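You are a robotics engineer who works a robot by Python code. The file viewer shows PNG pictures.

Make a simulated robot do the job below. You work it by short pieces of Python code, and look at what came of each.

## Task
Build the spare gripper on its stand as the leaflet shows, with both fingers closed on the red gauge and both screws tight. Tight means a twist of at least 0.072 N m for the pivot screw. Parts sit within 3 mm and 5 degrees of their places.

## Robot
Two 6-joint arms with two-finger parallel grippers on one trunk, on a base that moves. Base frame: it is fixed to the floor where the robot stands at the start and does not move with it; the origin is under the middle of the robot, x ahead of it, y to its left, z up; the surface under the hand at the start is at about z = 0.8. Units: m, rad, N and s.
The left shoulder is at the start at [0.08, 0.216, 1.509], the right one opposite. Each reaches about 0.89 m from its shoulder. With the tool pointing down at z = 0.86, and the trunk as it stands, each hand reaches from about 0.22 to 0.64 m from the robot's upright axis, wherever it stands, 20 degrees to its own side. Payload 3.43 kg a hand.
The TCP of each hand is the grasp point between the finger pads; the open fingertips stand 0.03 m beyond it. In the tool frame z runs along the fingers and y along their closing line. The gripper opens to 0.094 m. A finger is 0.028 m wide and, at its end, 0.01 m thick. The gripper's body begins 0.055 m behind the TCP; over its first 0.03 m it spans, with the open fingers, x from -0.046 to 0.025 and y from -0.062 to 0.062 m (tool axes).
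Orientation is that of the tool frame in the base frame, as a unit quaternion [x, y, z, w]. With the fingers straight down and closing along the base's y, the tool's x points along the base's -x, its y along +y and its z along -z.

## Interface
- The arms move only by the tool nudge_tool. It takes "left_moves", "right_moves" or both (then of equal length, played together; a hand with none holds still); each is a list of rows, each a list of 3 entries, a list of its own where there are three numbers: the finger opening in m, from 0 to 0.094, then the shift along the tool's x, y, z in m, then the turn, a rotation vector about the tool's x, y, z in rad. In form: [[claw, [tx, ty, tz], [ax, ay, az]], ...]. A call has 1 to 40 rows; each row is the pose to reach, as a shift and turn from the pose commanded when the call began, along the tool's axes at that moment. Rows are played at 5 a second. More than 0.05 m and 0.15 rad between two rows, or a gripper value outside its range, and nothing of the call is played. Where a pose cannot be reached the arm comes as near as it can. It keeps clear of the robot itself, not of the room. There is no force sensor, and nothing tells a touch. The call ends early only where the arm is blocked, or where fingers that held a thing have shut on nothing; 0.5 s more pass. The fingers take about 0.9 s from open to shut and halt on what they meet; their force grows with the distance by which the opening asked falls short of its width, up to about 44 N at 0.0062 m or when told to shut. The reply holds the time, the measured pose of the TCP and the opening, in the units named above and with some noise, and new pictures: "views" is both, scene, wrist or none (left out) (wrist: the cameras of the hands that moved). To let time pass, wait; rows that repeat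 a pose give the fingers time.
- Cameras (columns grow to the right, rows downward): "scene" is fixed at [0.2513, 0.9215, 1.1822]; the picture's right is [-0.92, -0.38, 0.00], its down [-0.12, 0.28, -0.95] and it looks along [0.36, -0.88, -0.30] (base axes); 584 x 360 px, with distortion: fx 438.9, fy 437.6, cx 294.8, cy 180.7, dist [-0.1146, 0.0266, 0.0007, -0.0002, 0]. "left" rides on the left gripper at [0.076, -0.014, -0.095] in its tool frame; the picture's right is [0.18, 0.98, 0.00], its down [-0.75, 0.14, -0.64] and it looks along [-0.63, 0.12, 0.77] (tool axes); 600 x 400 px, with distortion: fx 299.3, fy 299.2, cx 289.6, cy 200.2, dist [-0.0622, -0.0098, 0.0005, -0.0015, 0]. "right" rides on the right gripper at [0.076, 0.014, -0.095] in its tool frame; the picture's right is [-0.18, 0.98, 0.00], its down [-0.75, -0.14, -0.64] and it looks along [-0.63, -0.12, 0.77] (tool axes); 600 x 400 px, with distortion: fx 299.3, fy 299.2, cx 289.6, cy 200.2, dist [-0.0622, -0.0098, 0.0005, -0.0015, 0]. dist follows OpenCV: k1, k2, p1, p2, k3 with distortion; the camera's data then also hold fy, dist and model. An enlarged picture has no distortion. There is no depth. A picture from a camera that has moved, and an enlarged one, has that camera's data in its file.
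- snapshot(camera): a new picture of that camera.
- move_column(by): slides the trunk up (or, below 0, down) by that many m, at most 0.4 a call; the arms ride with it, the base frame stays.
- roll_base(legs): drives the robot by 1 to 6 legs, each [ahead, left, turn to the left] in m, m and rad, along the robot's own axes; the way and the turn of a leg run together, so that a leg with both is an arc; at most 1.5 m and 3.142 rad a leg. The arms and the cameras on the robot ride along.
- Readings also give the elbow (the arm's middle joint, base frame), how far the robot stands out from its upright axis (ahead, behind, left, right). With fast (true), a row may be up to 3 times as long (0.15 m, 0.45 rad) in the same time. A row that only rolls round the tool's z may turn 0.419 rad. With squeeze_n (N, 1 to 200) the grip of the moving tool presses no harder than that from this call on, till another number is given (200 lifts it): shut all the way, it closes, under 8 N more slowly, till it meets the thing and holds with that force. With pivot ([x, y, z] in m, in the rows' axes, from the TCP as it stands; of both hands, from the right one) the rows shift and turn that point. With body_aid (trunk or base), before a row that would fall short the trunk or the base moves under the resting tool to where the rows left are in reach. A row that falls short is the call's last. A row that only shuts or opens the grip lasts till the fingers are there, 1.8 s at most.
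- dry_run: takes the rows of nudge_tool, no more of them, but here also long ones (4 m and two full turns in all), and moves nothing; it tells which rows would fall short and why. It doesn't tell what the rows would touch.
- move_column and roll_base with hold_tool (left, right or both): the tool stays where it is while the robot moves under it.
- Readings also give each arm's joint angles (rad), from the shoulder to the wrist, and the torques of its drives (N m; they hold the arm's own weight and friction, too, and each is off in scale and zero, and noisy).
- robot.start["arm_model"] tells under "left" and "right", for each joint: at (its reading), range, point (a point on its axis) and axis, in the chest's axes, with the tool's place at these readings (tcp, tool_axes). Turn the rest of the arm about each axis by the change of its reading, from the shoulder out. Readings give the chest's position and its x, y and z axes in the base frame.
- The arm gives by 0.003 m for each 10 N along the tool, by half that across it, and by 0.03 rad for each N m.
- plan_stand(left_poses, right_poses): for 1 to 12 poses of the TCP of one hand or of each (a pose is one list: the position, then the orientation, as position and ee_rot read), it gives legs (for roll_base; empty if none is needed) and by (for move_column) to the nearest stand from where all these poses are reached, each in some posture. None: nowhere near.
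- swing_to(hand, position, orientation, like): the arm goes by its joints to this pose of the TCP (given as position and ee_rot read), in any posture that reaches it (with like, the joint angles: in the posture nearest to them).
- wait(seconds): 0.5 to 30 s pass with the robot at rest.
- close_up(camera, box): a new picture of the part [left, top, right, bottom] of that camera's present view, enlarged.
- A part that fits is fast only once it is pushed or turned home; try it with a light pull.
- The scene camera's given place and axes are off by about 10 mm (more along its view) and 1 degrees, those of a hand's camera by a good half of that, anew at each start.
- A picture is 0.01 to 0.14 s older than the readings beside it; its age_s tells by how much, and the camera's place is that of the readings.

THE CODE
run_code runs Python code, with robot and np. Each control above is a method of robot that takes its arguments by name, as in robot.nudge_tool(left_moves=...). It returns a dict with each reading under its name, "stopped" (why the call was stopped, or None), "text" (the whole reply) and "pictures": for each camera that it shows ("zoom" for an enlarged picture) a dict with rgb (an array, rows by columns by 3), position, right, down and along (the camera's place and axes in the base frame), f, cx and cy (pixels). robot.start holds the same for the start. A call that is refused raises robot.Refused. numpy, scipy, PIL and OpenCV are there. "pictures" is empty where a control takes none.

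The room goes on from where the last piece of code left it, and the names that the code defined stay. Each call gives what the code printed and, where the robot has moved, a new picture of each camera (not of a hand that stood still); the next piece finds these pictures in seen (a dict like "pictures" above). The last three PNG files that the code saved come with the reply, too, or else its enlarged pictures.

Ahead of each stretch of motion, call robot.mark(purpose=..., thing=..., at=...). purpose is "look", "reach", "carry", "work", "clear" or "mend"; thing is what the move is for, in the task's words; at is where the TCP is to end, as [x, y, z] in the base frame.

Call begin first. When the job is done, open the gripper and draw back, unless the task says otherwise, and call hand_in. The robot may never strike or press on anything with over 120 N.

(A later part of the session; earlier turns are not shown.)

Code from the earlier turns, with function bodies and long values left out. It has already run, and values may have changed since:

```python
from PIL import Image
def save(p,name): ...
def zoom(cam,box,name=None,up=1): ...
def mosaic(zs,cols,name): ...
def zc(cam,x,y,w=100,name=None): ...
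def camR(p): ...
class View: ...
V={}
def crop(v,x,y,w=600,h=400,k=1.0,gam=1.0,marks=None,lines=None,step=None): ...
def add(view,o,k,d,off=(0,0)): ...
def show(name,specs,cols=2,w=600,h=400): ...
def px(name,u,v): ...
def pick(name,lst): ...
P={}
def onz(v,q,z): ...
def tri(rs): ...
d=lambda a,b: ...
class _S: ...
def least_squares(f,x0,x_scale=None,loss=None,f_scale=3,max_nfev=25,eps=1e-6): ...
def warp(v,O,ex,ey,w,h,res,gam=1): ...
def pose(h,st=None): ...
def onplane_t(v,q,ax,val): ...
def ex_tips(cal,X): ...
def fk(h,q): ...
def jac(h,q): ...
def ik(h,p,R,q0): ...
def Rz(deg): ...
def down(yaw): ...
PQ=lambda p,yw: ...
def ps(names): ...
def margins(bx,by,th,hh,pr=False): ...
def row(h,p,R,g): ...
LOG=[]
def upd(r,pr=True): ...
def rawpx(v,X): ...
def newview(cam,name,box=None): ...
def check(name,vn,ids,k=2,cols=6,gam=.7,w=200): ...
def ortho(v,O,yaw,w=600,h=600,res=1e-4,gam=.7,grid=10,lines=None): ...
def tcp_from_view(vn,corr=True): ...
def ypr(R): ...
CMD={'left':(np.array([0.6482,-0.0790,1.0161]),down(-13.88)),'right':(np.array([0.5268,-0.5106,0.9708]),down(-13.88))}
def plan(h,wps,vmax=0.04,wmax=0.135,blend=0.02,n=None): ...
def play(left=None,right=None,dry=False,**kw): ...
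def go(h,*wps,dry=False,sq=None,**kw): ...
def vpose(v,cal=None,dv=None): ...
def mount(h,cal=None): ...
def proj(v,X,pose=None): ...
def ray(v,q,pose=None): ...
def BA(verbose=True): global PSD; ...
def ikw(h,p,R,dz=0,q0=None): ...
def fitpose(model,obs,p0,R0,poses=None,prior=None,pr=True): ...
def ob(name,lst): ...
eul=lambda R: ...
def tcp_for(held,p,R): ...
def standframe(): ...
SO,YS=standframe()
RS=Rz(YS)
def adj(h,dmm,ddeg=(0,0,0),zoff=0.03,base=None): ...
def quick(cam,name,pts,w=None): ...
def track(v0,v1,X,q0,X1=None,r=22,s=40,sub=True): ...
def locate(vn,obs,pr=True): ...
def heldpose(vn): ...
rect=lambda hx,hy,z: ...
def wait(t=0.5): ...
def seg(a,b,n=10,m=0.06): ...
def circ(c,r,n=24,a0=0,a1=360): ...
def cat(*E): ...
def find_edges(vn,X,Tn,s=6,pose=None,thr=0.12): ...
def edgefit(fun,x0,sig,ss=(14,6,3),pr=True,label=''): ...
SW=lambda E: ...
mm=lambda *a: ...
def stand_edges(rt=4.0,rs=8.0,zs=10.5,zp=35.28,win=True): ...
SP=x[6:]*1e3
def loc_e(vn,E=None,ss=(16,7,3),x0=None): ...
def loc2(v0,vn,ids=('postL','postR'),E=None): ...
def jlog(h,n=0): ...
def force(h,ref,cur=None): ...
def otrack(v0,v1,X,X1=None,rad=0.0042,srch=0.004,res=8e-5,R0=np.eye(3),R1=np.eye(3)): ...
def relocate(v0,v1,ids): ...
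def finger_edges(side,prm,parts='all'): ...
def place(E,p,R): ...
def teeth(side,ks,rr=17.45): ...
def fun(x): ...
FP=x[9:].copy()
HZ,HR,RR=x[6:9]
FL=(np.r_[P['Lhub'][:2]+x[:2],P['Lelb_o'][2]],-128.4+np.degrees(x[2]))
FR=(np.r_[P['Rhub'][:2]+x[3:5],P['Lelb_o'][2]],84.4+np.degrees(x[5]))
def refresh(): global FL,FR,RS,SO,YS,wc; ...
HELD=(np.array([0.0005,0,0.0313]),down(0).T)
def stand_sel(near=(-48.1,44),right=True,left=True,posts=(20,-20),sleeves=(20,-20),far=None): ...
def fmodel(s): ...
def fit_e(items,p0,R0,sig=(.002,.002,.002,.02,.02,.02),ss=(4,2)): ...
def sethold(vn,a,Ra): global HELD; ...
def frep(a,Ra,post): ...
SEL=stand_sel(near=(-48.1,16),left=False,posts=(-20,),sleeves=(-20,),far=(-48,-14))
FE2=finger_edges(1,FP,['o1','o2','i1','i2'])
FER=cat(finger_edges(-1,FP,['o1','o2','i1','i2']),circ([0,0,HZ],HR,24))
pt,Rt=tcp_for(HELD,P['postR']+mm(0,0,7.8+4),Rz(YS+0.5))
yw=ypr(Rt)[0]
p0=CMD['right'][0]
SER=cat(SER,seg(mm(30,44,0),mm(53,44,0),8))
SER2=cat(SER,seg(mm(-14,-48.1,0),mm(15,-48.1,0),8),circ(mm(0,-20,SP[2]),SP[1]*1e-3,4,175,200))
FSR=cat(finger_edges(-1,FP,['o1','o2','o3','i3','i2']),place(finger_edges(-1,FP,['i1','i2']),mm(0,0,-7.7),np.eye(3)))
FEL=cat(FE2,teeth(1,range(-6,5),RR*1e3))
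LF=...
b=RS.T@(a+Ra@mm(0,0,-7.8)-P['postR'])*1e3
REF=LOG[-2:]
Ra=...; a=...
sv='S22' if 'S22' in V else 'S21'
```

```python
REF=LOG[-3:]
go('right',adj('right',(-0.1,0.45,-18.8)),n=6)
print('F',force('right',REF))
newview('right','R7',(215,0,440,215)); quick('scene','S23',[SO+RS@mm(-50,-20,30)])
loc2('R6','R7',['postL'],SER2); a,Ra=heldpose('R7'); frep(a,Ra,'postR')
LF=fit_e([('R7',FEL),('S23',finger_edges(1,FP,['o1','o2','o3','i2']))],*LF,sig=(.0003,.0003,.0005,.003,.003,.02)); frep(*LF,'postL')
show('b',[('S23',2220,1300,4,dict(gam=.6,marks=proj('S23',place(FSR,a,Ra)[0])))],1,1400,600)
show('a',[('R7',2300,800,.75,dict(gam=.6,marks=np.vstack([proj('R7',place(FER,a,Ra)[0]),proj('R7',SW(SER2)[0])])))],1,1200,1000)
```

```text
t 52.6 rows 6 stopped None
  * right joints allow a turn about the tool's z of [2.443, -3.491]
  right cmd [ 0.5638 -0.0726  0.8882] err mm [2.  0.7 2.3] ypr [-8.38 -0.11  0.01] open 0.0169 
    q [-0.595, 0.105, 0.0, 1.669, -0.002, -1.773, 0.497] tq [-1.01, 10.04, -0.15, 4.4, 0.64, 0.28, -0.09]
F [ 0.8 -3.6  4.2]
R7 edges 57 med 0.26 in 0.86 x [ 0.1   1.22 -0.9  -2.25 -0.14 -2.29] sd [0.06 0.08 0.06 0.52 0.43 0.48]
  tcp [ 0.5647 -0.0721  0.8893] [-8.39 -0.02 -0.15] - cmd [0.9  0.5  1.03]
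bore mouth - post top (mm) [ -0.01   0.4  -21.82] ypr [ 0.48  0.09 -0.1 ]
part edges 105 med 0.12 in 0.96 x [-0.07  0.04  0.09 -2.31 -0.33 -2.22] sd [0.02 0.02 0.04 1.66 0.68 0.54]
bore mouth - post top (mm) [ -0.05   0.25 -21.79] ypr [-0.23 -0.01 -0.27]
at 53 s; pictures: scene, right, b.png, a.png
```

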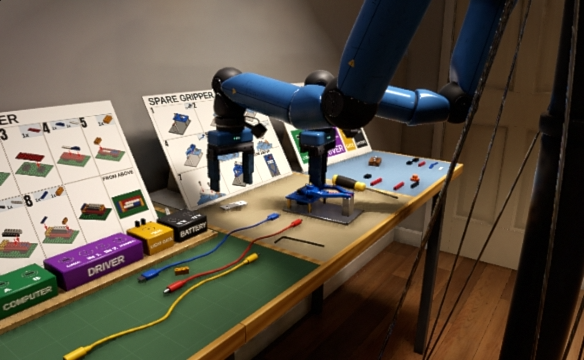

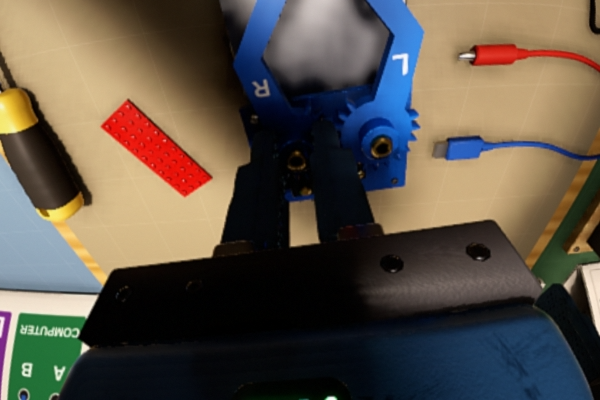

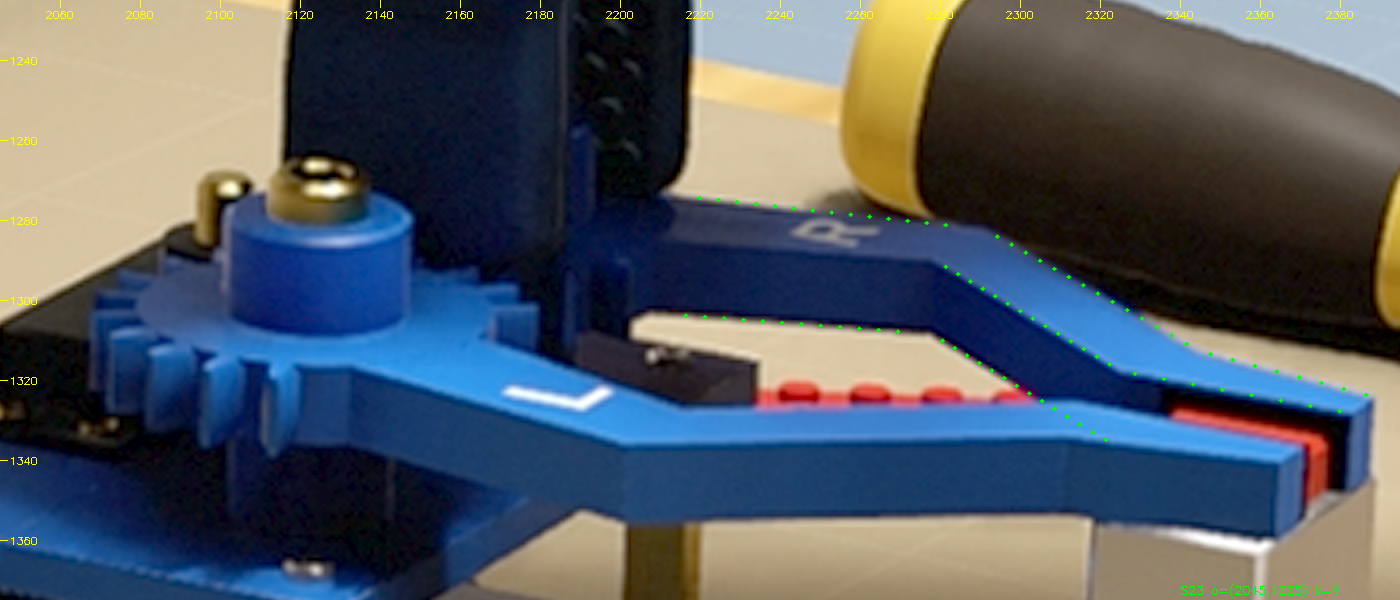

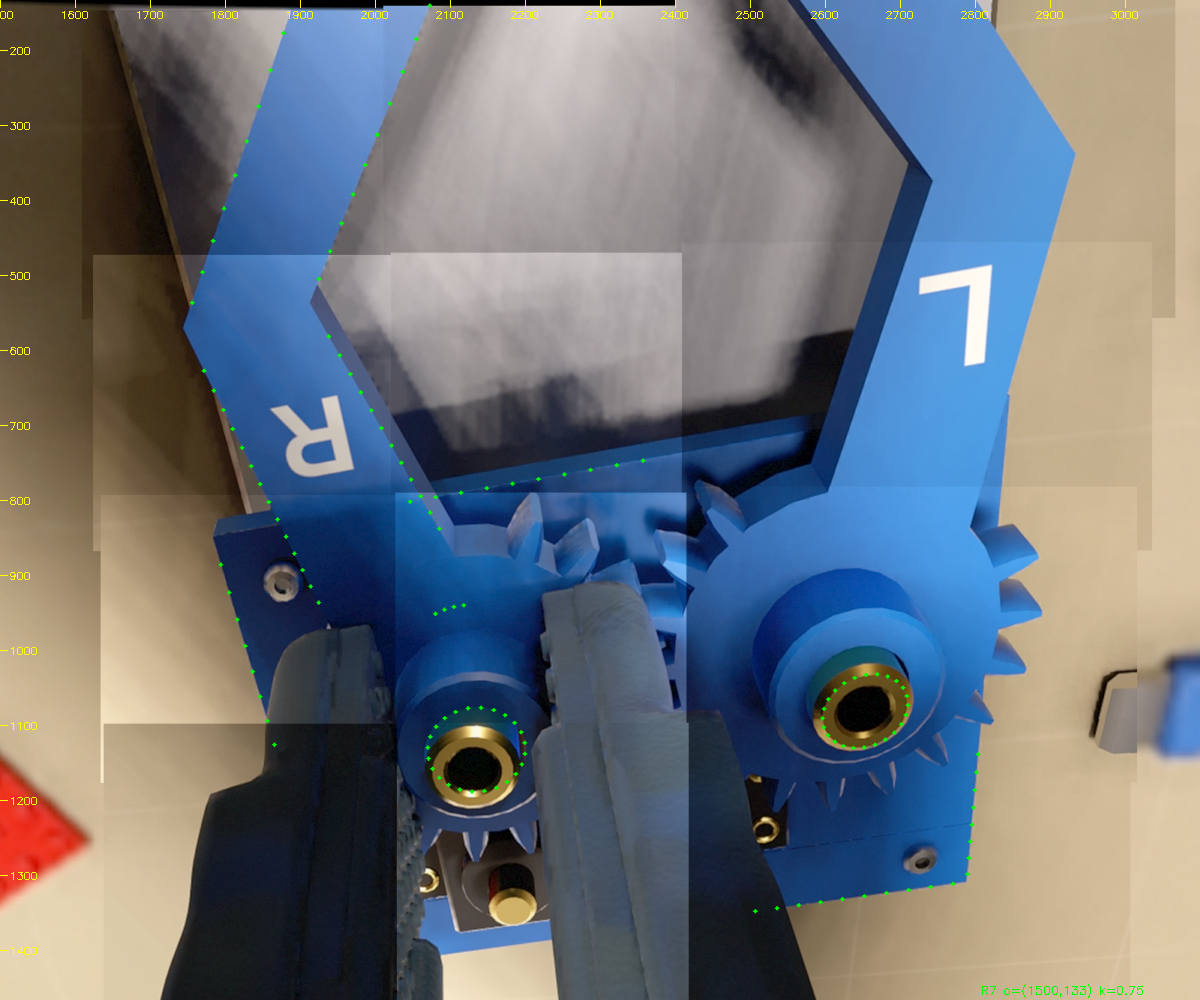

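```python
SHAFT_OBS=[px('a',513,907)]
robot.mark(purpose='work',thing='right finger',at=[0.5647,-0.0724,0.8893])
pl=plan('right',[adj('right',(0,-0.3,0.4),(0,0,-0.85))],n=3); pl.append((*pl[-1][:2],0.028))
play(right=pl)
newview('right','R8',(215,0,440,215)); newview('scene','S24',(370,160,430,200))
SER3=cat(SER,seg(mm(-14,-48.1,0),mm(10,-48.1,0),8),circ(mm(0,-20,SP[3]),SP[0]*1e-3,24))
loc2('R7','R8',['postL'],SER3)
FER2=finger_edges(-1,FP,['o1','o2','i1','i2'])
RF=fit_e([('R8',FER2)],a,Rz(YS-0.1),sig=(.0003,.0003,.0001,.001,.001,.02),ss=(6,3,2)); frep(*RF,'postR')
LF=fit_e([('R8',FEL)],*LF,sig=(.0003,.0003,.0001,.001,.001,.02)); frep(*LF,'postL')
show('a',[('R8',2300,800,.75,dict(gam=.6,marks=np.vstack([proj('R8',place(FER2,*RF)[0]),proj('R8',SW(SER3)[0])])))],1,1200,1000)
show('b',[('S24',2750,1250,7,dict(gam=.6)),('S0',2750,1250,7,dict(gam=.5))],2,700,750)
```

```text
t 53.9 rows 4 stopped None
  * right joints allow a turn about the tool's z of [2.443, -3.491]
  right cmd [ 0.5637 -0.0729  0.8886] err mm [0.5 1.9 1. ] ypr [-9.29 -0.12 -0.1 ] open 0.0277 
    q [-0.599, 0.105, 0.0, 1.67, -0.002, -1.773, 0.517] tq [0.37, 9.66, -0.22, 4.46, 0.07, 0.22, 0.0]
R8 edges 75 med 0.40 in 0.89 x [-0.37  0.7  -0.01 -4.49  1.12 -2.13] sd [0.06 0.06 0.06 0.45 0.45 0.38]
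  tcp [ 0.564  -0.0709  0.8891] [-9.36 -0.05 -0.19] - cmd [0.28 1.97 0.46]
part edges 45 med 0.13 in 0.98 x [-0.55 -0.74  0.03  0.05  0.   -4.02] sd [0.03 0.04 0.09 0.98 0.96 0.85]
bore mouth - post top (mm) [ -0.42  -0.4  -21.8 ] ypr [-0.33  0.    0.  ]
part edges 52 med 0.14 in 0.96 x [ 0.07  0.24 -0.07  0.25  0.03 -2.2 ] sd [0.03 0.03 0.06 0.94 0.86 0.69]
bore mouth - post top (mm) [ -0.02   0.5  -21.85] ypr [-0.35 -0.   -0.25]
at 54 s; pictures: scene, right, a.png, b.png
```

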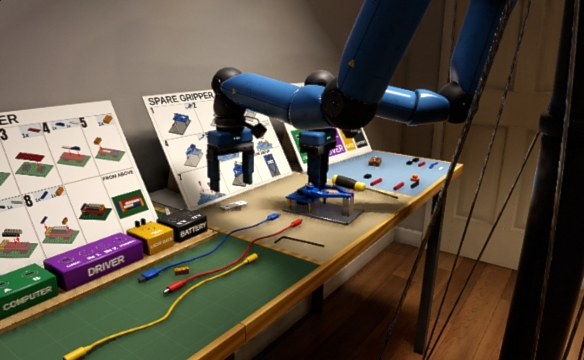

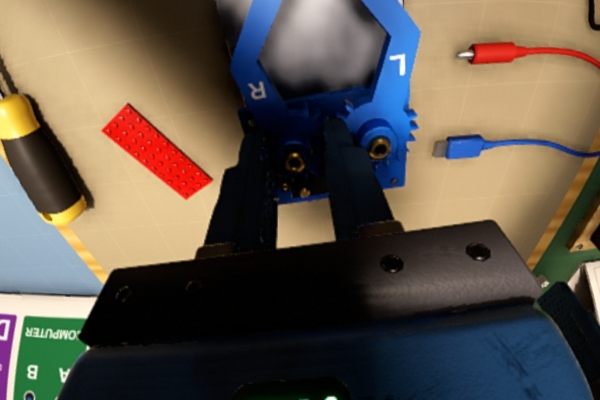

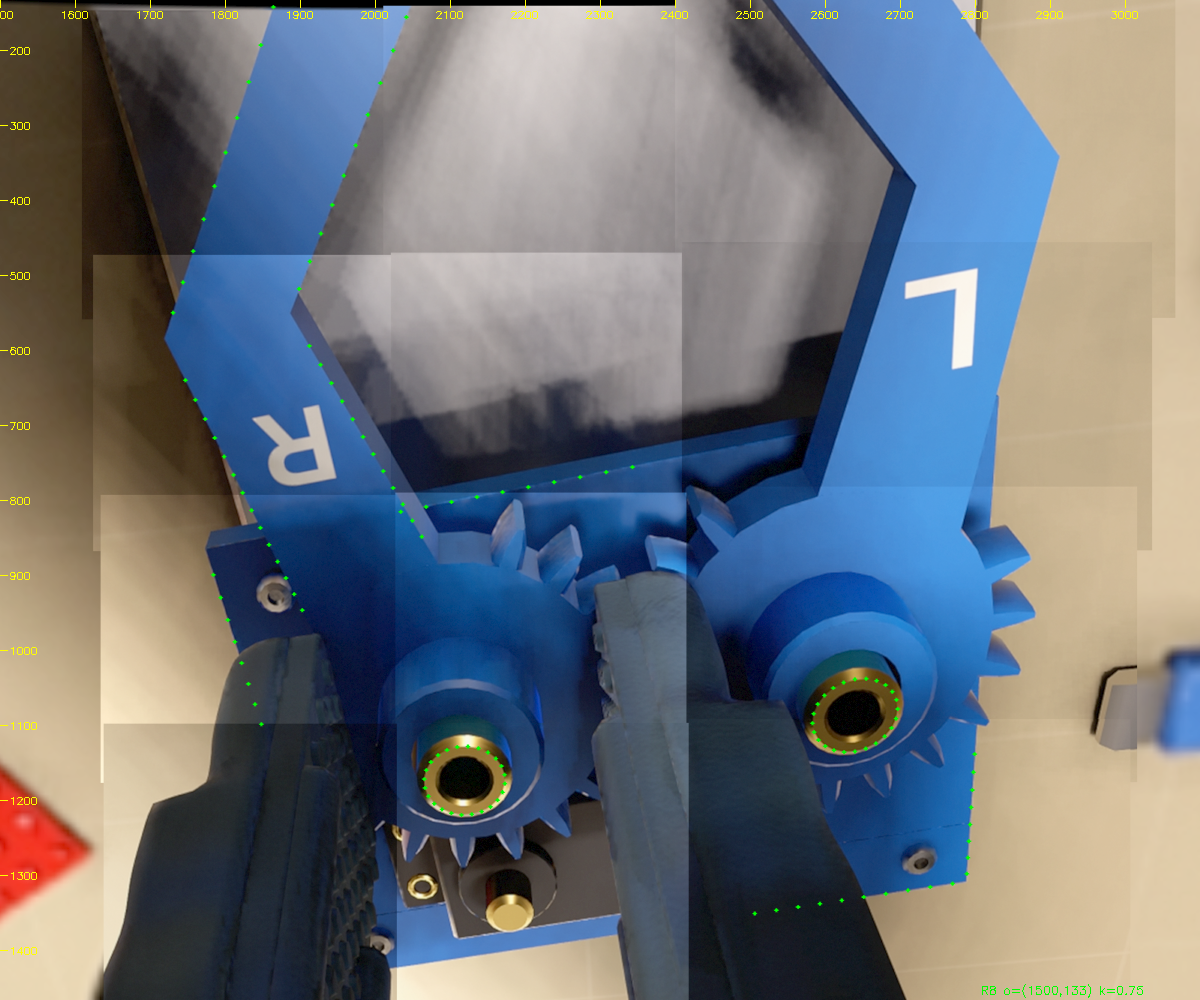

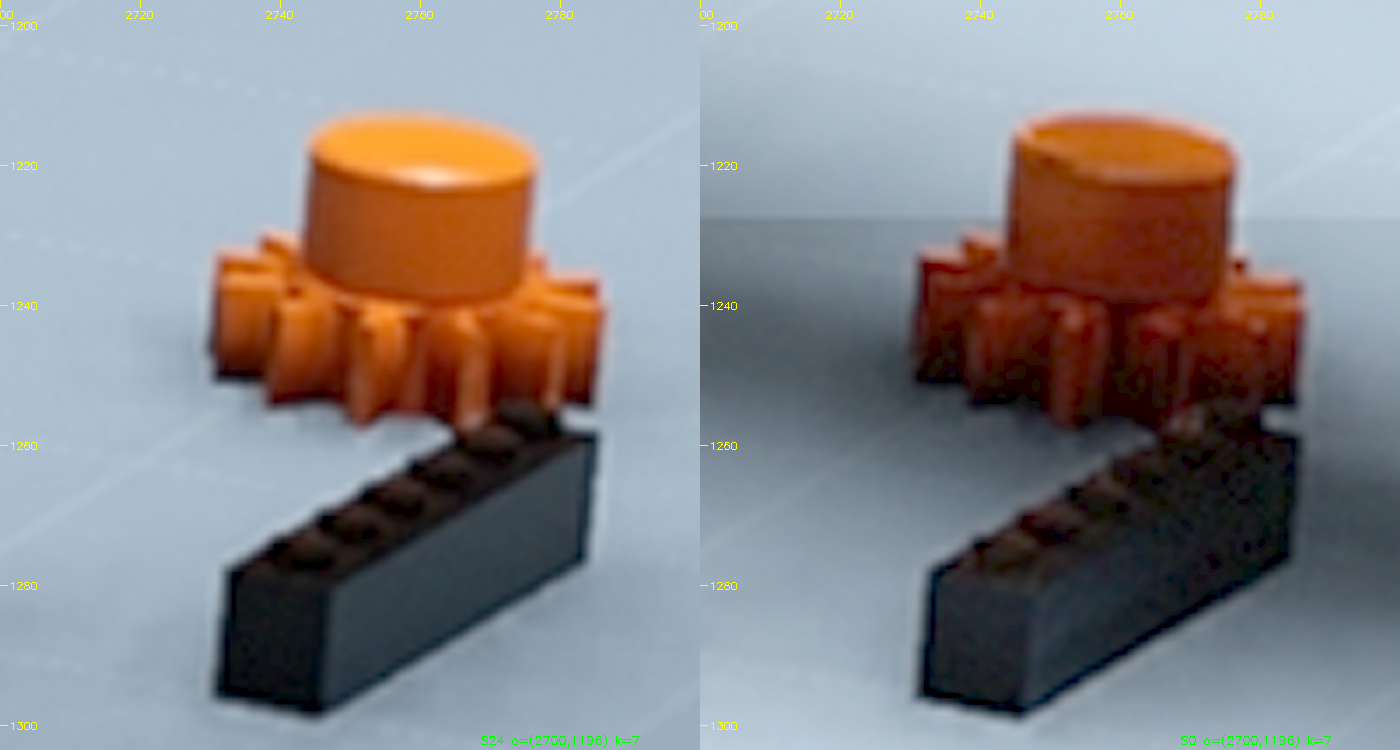

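```python
ZSH=SO[2]+0.0183
SHAFT=onz(*px('a',510,916),ZSH); print('shaft',RS.T@(SHAFT-SO)*1e3,RS.T@(onz(*SHAFT_OBS[0],ZSH)-SO)*1e3)
PIN=onz(*px('b',423,149),0.8158); print(PIN)
# has the stand moved?
SES=cat(seg(mm(-15.83,44,0),mm(53,44,0),20),seg(mm(-15.83,44,-5),mm(53,44,-5),20),seg(mm(53.04,44,0),mm(53.04,15,0),8),seg(mm(-15.83,44,0),mm(-15.83,25,0),8),seg(mm(53.04,44,0),mm(53.04,44,-5),4,.25))
for vn in ('S0','S23'):
    x,M=edgefit(lambda x:[(vn,None,SW(SES)[0]+RS@np.r_[x,0],SW(SES)[1])],np.zeros(2),[.002,.002],ss=(3,2),label=vn)
robot.mark(purpose='reach',thing='pinion',at=[float(PIN[0]),float(PIN[1]),0.8368])
p0=CMD['right'][0]
go('right',(p0+[0,0,0.03],None,0.03),((0.47,-0.27,0.915),None,0.034),(np.r_[PIN[:2]+[0.002,0.006],0.872],None,0.034),(np.r_[PIN[:2],0.854],down(-9),0.034),blend=0.025)
newview('right','R9',(240,100,350,190)); quick('scene','S25',[PIN])
print(tcp_from_view('R9')[0])
show('a',[('R9',2130,1000,2,dict(gam=.6,marks=[proj('R9',PIN)])),('S25',2750,1220,4,dict(gam=.6))],2,800,800)
```

```text
shaft [ 32.1775 -19.6418  18.3   ] [ 31.7583 -19.5541  18.3   ]
[ 0.3664 -0.4199  0.8158]
S0 edges 60 med 0.25 in 1.00 x [ 0.2 -0.5] sd [0.09 0.1 ]
S23 edges 41 med 0.32 in 0.98 x [ 0.17 -0.44] sd [0.15 0.12]
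t 57.2 rows 14 stopped None
  * right joints allow a turn about the tool's z of [3.665, -2.269]
  right cmd [ 0.3664 -0.4199  0.854 ] err mm [2.  1.8 3.5] ypr [-9.18 -0.01 -0.11] open 0.0338 
    q [0.642, -0.236, 0.0, 1.922, 0.0, -1.686, -0.724] tq [-0.51, 4.18, -0.29, 5.63, -0.21, 0.04, -0.02]
[ 0.3686 -0.4184  0.8563]
at 57 s; pictures: scene, right, a.png
```

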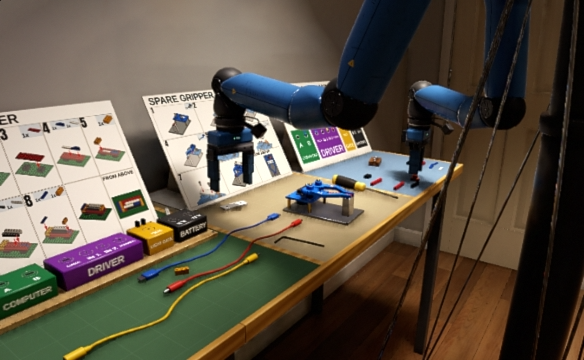

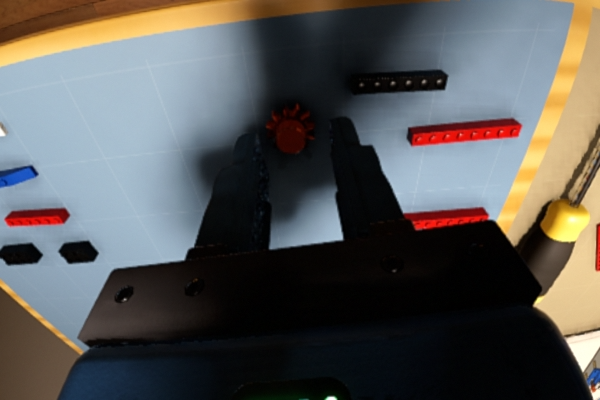

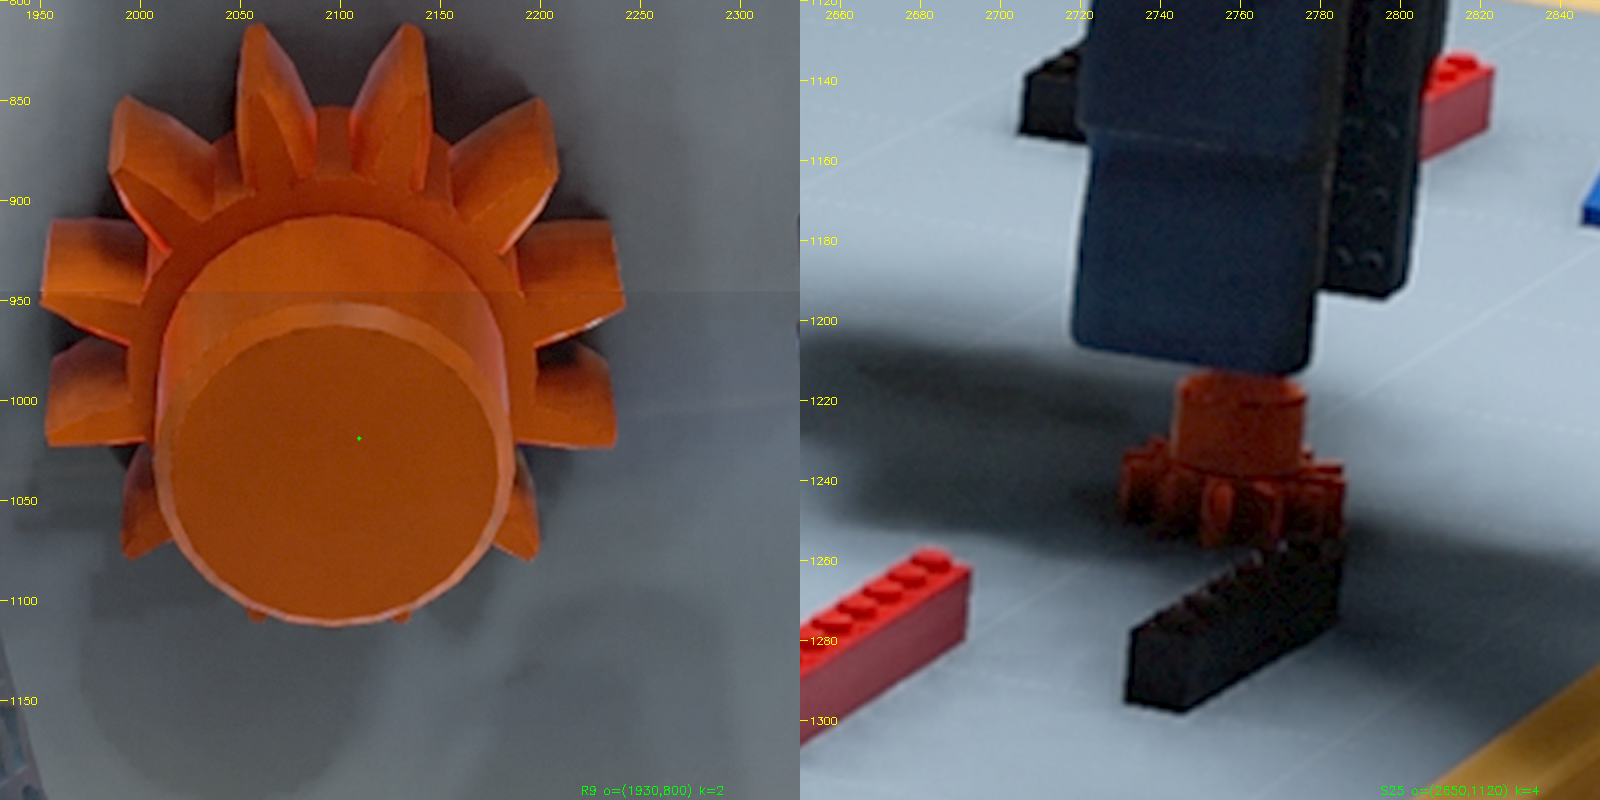

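```python
tipsT=[(42,299),(46,441),(615,443),(624,303),(111,172),(556,179),(133,556),(533,557)]
tipsB=[(258,26),(411,27),(127,98),(540,101),(52,222),(611,223)]
c=onz(*px('a',335,474),0.8157); print(c)
pts=np.array([onz(*px('a',*t),0.8057) for t in tipsT]); ptsb=np.array([onz(*px('a',*t),0.7981) for t in tipsB])
for Q in (pts,ptsb):
    print(np.degrees(np.arctan2(*(Q-c)[:,1::-1].T)).round(1),np.linalg.norm((Q-c)[:,:2],axis=1)*1e3)
def pin_edges(prm,ks=range(12),bottom=()):
    rk,hk,rr,rt,w0,w1,rk2,th=prm; E=[circ([0,0,hk],rk,24),circ([0,0,0],rk2,8,140,220)]
    for k in ks:
        R=Rz(30*k)
        for s in (1,-1): E.append(place(seg([rt-0.0017,s*w0,0],[rt,s*w1,0],3,.15),0,R))
        E.append(place(seg([rt,-w1,0],[rt,w1,0],1,.5),0,R)); E.append(circ([0,0,0],rr,1,30*k+15,30*k+15.1))
    return cat(*E)
ang=np.degrees(np.arctan2(*(pts-c)[:,1::-1].T)); ph=np.degrees(np.angle(np.exp(1j*np.radians(ang*12)).mean()))/12; print('phase',ph)
Image.fromarray(ortho('R9',np.r_[c[:2],0.8057],ph,800,800,4e-5,.6,2)).save('b.png')
```

```text
[ 0.3678 -0.4215  0.8157]
[-125.1  -95.    54.1   83.9 -154.3  113.   -64.5   24.5] [13.7912 13.9482 13.8658 13.7693 13.885  13.6528 13.6688 13.8483]
[ 174.2  144.7 -156.4  115.3 -126.3   85.7] [13.7693 13.7737 13.7358 13.7404 13.7735 13.802 ]
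phase -5.424183799422761
at 57 s; pictures: b.png
```

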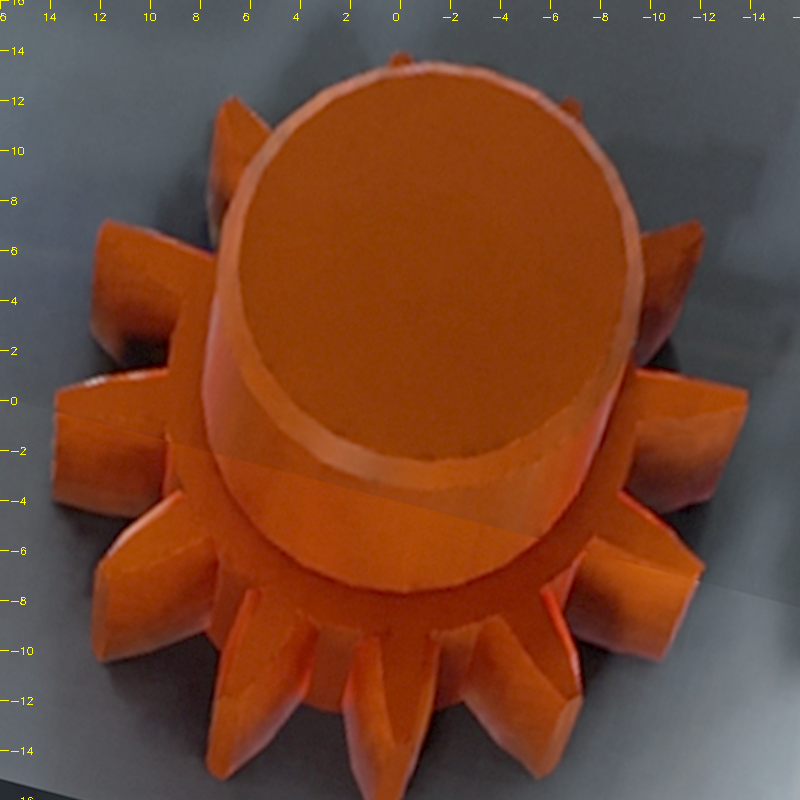

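```python
PINc=np.r_[c[:2],0.8057]
p,R=tcp_from_view('R9'); dlt=PINc+[0,0,0.0314]-p; print(dlt)
pl=plan('right',[(CMD['right'][0]+dlt+[0.0003,0.0003,0.0003],down(-5.3),0.024)],n=4); pl.append((*pl[-1][:2],0.0))
play(right=pl,squeeze_n=42)
newview('right','R10',(245,110,345,190))
print(tcp_from_view('R10')[0])
PPR=mm(7.3,10,9.4,13.8,0.95,0.35,7.9,7.6)
PE=pin_edges(PPR,[4,5,6,7,8])
show('a',[('R10',2130,1080,2,dict(gam=.6,marks=proj('R10',place(PE,PINc,Rz(ph))[0]))),('R9',2130,1000,2,dict(gam=.6,marks=proj('R9',place(pin_edges(PPR,range(2,11)),PINc,Rz(ph))[0])))],2,800,800)
```

```text
[-0.0008 -0.003  -0.0192]
t 58.9 rows 5 stopped None
  * right joints allow a turn about the tool's z of [3.665, -2.094]
  right cmd [ 0.366  -0.4226  0.8351] err mm [0.9 2.  2.2] ypr [-5.04  0.12  0.11] open 0.0144 
    q [0.649, -0.229, 0.0, 1.855, -0.002, -1.627, -0.805] tq [0.38, 4.27, -0.5, 4.13, 0.12, -0.03, -0.14]
[ 0.3667 -0.4208  0.838 ]
at 59 s; pictures: scene, right, a.png
```

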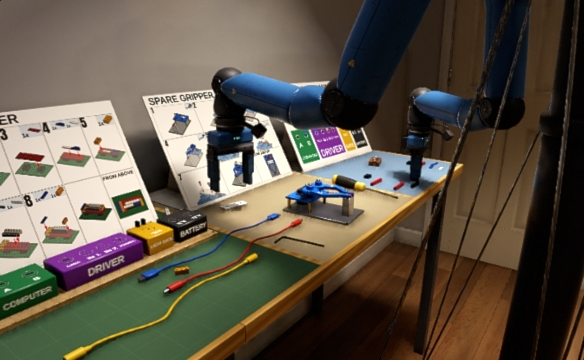

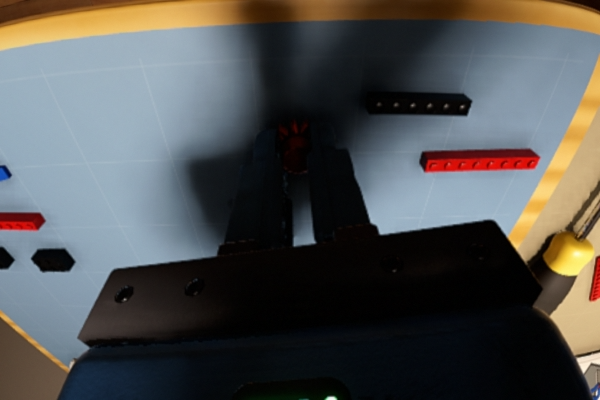

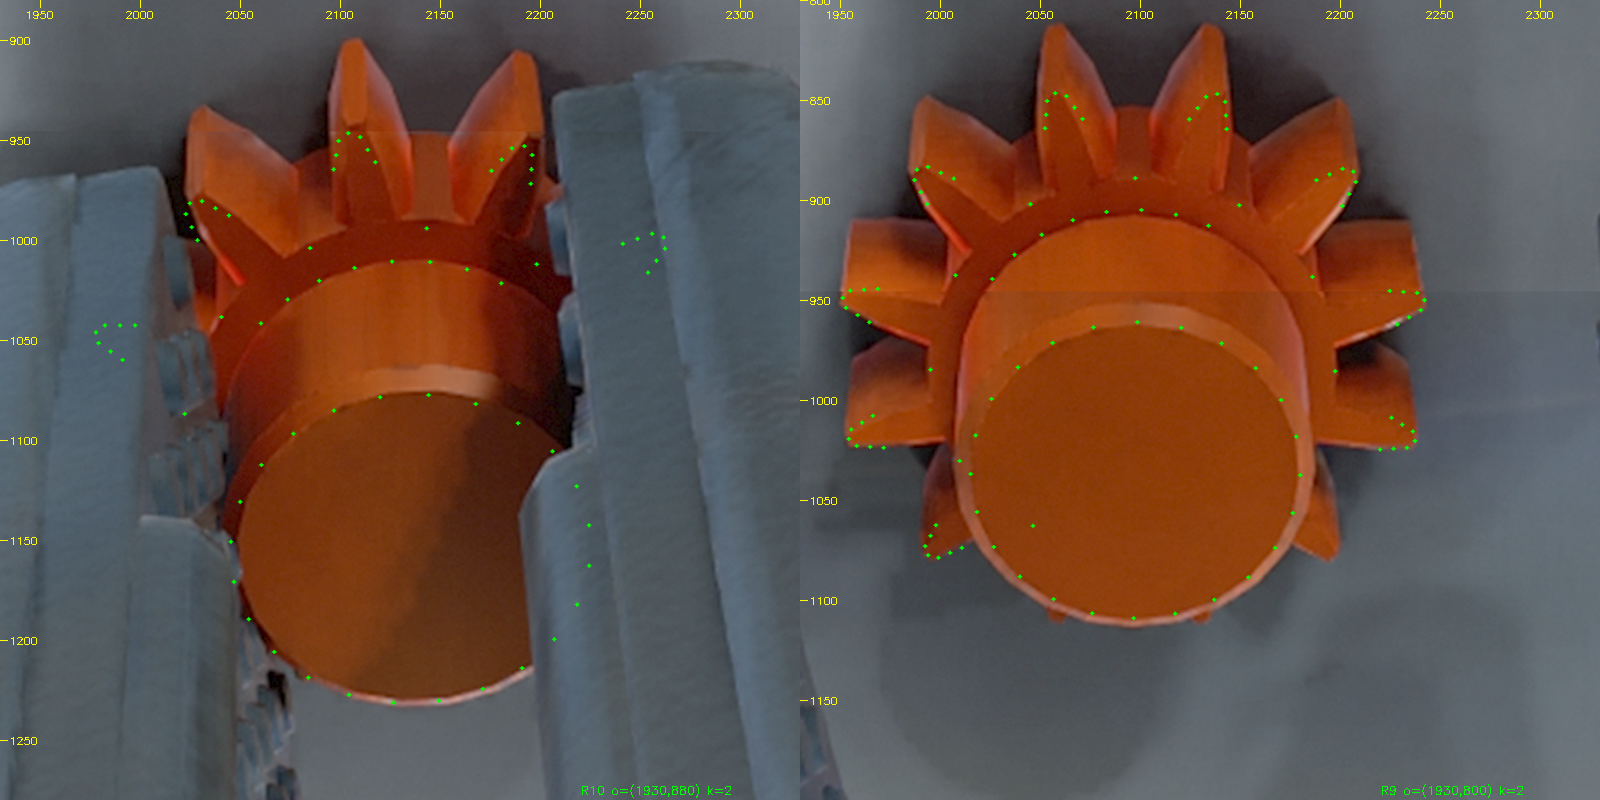

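```python
def fun(x): return [('R9',None,*place(pin_edges(x[3:],range(3,10)),PINc+np.r_[x[:2],0],Rz(ph+np.degrees(x[2]))))]
x,M=edgefit(fun,np.r_[0,0,0,PPR],[.001,.001,.02,.0005,.0002]+[.0005]*6,ss=(4,2)); PPR=x[3:].copy()
def pin_vis():
    rk,hk,rr,rt,w0,w1,rk2,th=PPR; E=pin_edges(PPR,[5,6,7]); E=(E[0][24:],E[1][24:])
    return cat(E,circ([0,0,hk],rk,22,120,385))
PE=pin_vis()
a,Ra=fit_e([('R10',PE)],PINc+mm(-.3,.3,0),Rz(ph),sig=(.002,.002,.001,.002,.002,.03),ss=(6,3,2)); sethold('R10',a,Ra)
pt,Rt=tcp_for(HELD,SHAFT+mm(0,0,7.6+5.5),Rz(YS+0.5)); yw=ypr(Rt)[0]; pt=pt-mm(0.8,0.6,0); print(pt,yw)
robot.mark(purpose='carry',thing='pinion',at=[float(pt[0]),float(pt[1]),0.889])
p0=CMD['right'][0]
go('right',(p0+[0.002,0.003,0.055],None),(np.r_[p0[:2]*.55+pt[:2]*.45,0.925],down(-7)),(pt+[0,-0.004,0.022],down(yw)),(pt,down(yw)),blend=0.025)
newview('right','R11',(225,20,420,190)); quick('scene','S26',[SHAFT])
SER4=cat(stand_sel(near=(-15,12),right=False,left=False,sleeves=(),far=(10,44)),seg(mm(30,44,0),mm(53,44,0),8),seg(mm(-15,-48.1,0),mm(35,-48.1,0),14))
loc2('R8','R11',['postL','postR'],SER4); a,Ra=heldpose('R11')
show('a',[('R11',2230,850,1.2,dict(gam=.6,marks=np.vstack([proj('R11',place(PE,a,Ra)[0]),proj('R11',SW(SER4)[0])])))],1,1300,1050)
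show('b',[('S26',2110,1270,7,dict(gam=.6,marks=proj('S26',place(cat(circ([0,0,-.0076],.0138,12),circ([0,0,0],.0138,12)),a,Ra)[0])))],1,1000,700)
```

```text
edges 88 med 0.40 in 0.81 x [ 0.08 -0.06  0.86  7.29 10.04  9.57 13.85  0.89  0.3   7.72  7.6 ] sd [0.02 0.01 1.2  0.01 0.04 0.03 0.02 0.03 0.03 0.03 0.5 ]
part edges 54 med 0.42 in 0.83 x [-0.16  0.15  0.62 -0.4   0.77  3.6 ] sd [0.08 0.03 0.15 1.85 1.66 2.34]
in hand [-0.7275 -0.1599 31.6818] [-0.1657 -0.1047 -0.0157]
[ 0.5935 -0.0776  0.8998] -8.346382158939276
t 62.4 rows 15 stopped None
  * right joints allow a turn about the tool's z of [2.443, -3.316]
  right cmd [ 0.5935 -0.0776  0.8998] err mm [-1.9  0.5 -0.6] ypr [-8.38  0.12  0.11] open 0.0144 
    q [-0.562, 0.176, 0.0, 1.609, 0.002, -1.784, 0.464] tq [0.27, 11.37, -0.35, 5.76, -0.04, 0.07, -0.09]
R11 edges 87 med 0.22 in 0.92 x [-0.54  0.44 -0.97 -3.22  0.02 -0.69] sd [0.05 0.05 0.05 0.39 0.36 0.33]
  tcp [ 0.5921 -0.0761  0.8986] [-8.33  0.06 -0.09] - cmd [-1.42  1.47 -1.19]
at 62 s; pictures: scene, right, a.png, b.png
```

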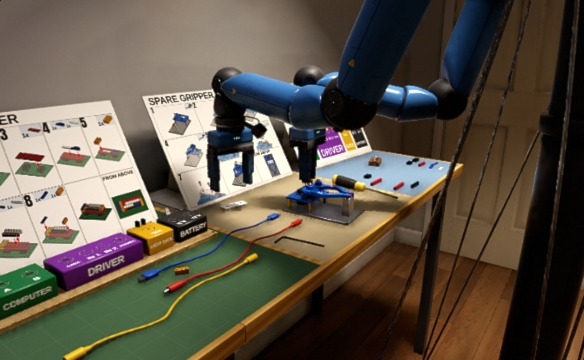

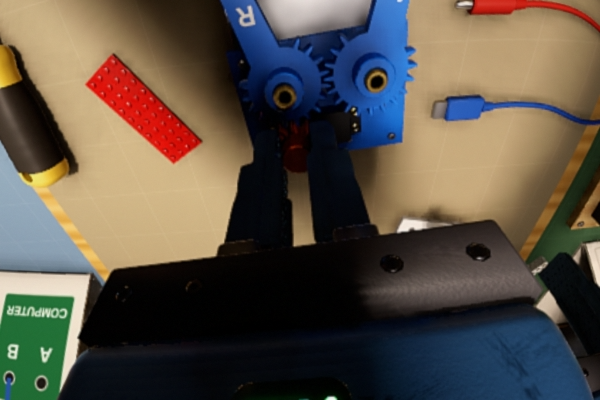

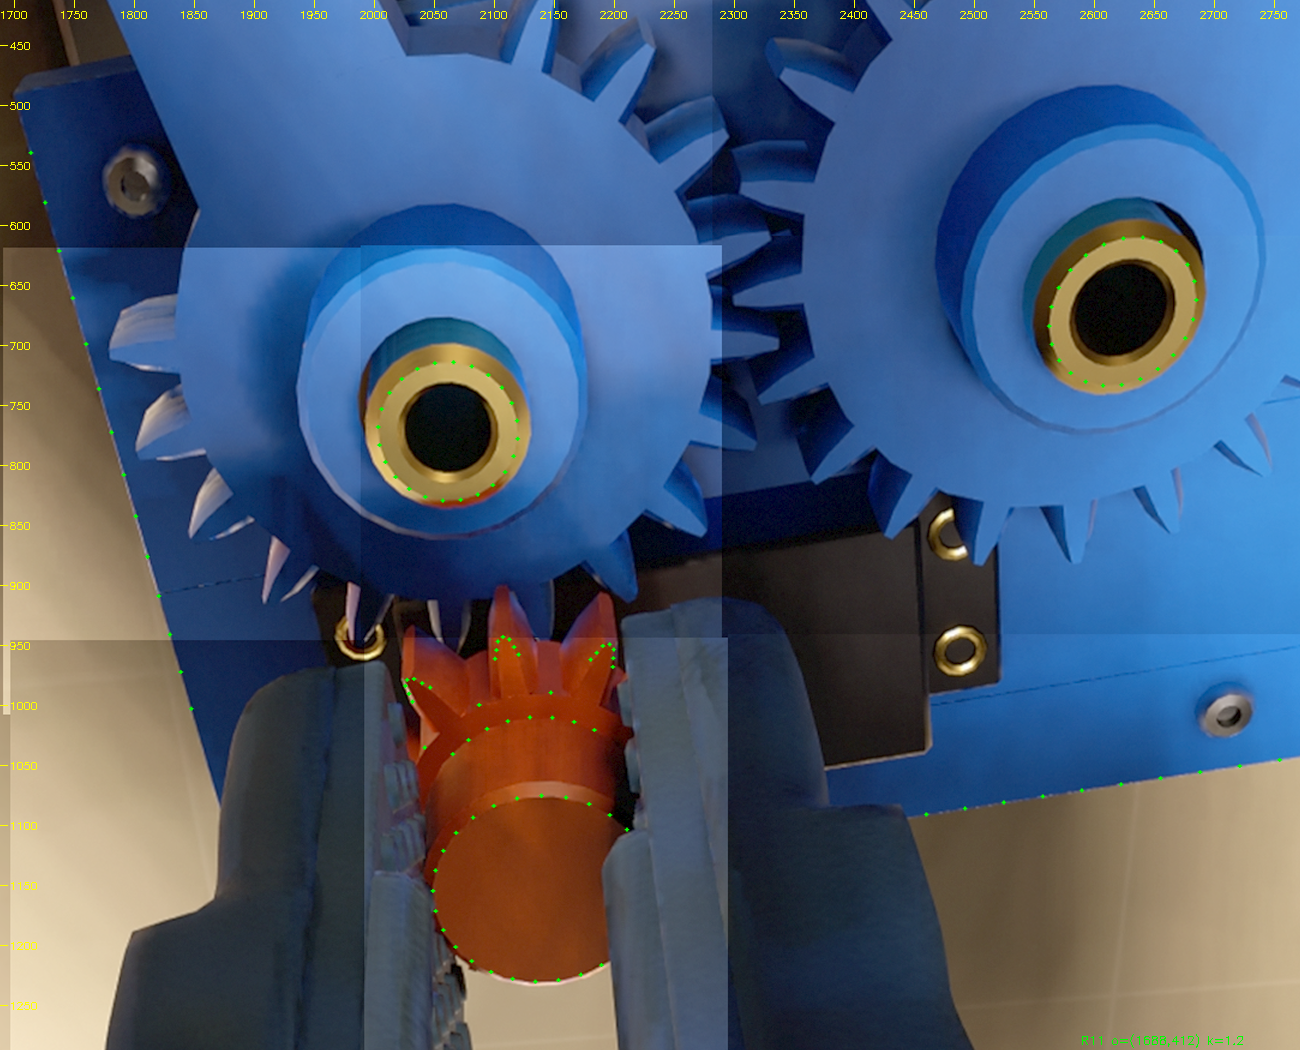

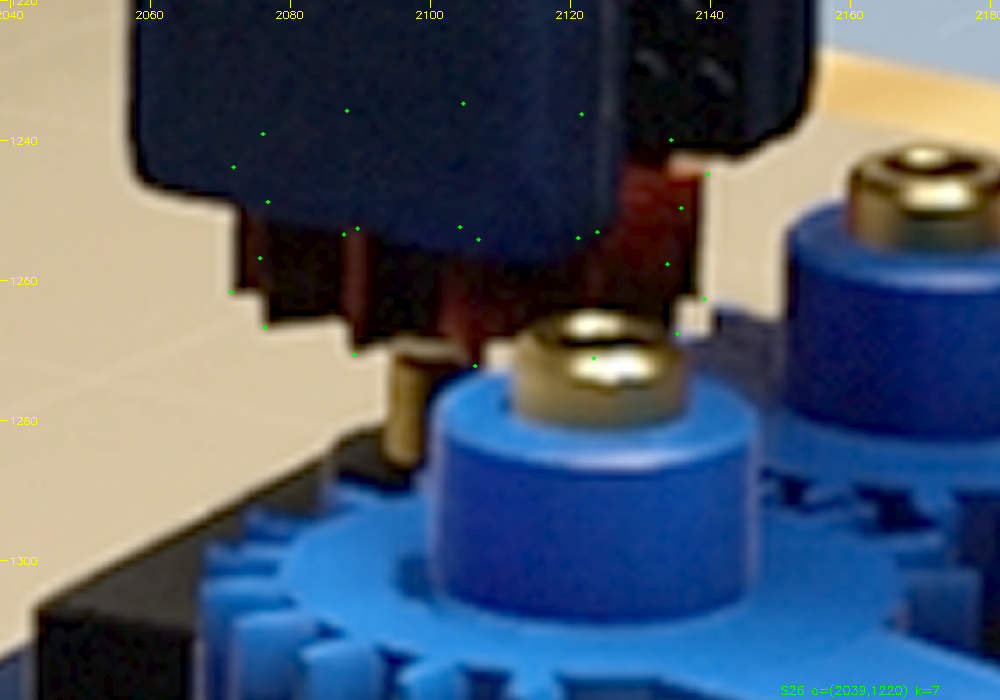

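```python
for vn in ('L17','L19'): loc2('L5',vn,['postR'],SEL)
def fun(x): return [(vn,None,*circ(SHAFT+x[:3],x[3],24)) for vn in ('L17','L19','R8')]
x,M=edgefit(fun,np.r_[0,0,0,0.00235],[.001,.001,.0002,.0005],ss=(4,2)); SH2=SHAFT+x[:3]; print(RS.T@(SH2-SO)*1e3)
for vn in ('L17','L19','R8','R7'):
    y,M=edgefit(lambda y:[(vn,None,*circ(SH2+RS@np.r_[y,0],x[3],24))],np.zeros(2),[.001,.001],ss=(4,2),label=vn)
sp=[(vn,*proj(vn,SH2),4,dict(marks=proj(vn,circ(SH2,x[3],24)[0]))) for vn in ('L17','L19','R8')]+[('S16',*proj('S16',SH2),12,dict(gam=.6,marks=proj('S16',np.vstack([circ(SH2,x[3],12)[0],circ(SH2-mm(0,0,6),.003,12)[0]]))))]
show('a',sp,4,350,350)
def prep(a,Ra):
    b=RS.T@(a+Ra@mm(0,0,-7.6)-SH2)*1e3; print('pinion bottom - shaft top',b.round(2),eul(RS.T@Ra).round(2)); return b
prep(a,Ra)
```

```text
L17 edges 88 med 0.25 in 0.92 x [-1.28  0.22  0.14 -0.77  0.49  0.85] sd [0.08 0.09 0.1  0.56 0.45 0.46]
  tcp [ 0.5689 -0.0336  0.9153] [-9.77 -0.12 -0.07] - cmd [-1.05 -0.56 -0.21]
L19 edges 88 med 0.23 in 0.81 x [-0.09  0.4   0.1  -2.    0.15 -0.58] sd [0.06 0.07 0.09 0.48 0.42 0.42]
  tcp [ 0.5695 -0.0327  0.8886] [-10.81  -0.13  -0.12] - cmd [-0.25 -0.12  2.44]
 edges 71 med 0.53 in 0.66 x [ 0.2  -0.16  0.08  2.33] sd [0.11 0.04 0.14 0.01]
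[ 32.3959 -19.7734  18.3849]
L17 edges 24 med 0.57 in 0.71 x [-0.02 -0.05] sd [0.02 0.03]
L19 edges 24 med 0.89 in 0.54 x [-0.01 -0.05] sd [0.03 0.03]
R8 edges 23 med 0.43 in 0.74 x [0.02 0.02] sd [0.02 0.03]
R7 edges 24 med 0.48 in 0.71 x [0.04 0.07] sd [0.02 0.03]
pinion bottom - shaft top [-2.51  0.58  4.23] [ 0.51 -0.04 -0.1 ]
at 62 s; pictures: a.png
```

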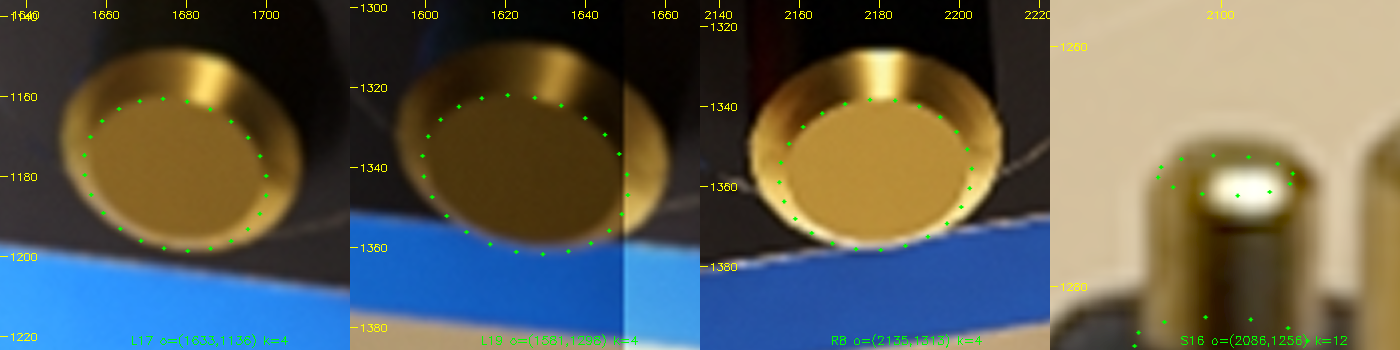

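```python
go('right',adj('right',(2.0,-0.5,-0.7)),n=3)
newview('right','R12',(225,20,420,160))
loc2('R11','R12',['postL','postR'],SER4); a,Ra=heldpose('R12'); b=prep(a,Ra)
quick('scene','S27',[SHAFT])
show('a',[('R12',2130,950,3,dict(gam=.5,marks=proj('R12',place(PE,a,Ra)[0]))),('S27',2110,1270,7,dict(gam=.6,marks=proj('S27',place(circ([0,0,-.0076],.0138,12),a,Ra)[0])))],2,800,600)
```

```text
t 63.2 rows 3 stopped None
  * right joints allow a turn about the tool's z of [2.443, -3.316]
  right cmd [ 0.5954 -0.0784  0.8991] err mm [0.3 1.3 0.7] ypr [-8.38  0.12  0.11] open 0.0144 
    q [-0.557, 0.183, 0.0, 1.599, 0.002, -1.782, 0.459] tq [0.21, 12.32, -0.19, 5.6, -0.06, 0.01, -0.09]
R12 edges 87 med 0.24 in 0.85 x [-0.42  0.99 -1.02 -2.38 -0.06 -1.7 ] sd [0.05 0.05 0.05 0.4  0.42 0.33]
  tcp [ 0.5955 -0.0768  0.8987] [-8.33  0.09 -0.03] - cmd [ 0.07  1.55 -0.39]
pinion bottom - shaft top [0.92 0.42 4.32] [ 0.52 -0.01 -0.05]
at 63 s; pictures: scene, right, a.png
```

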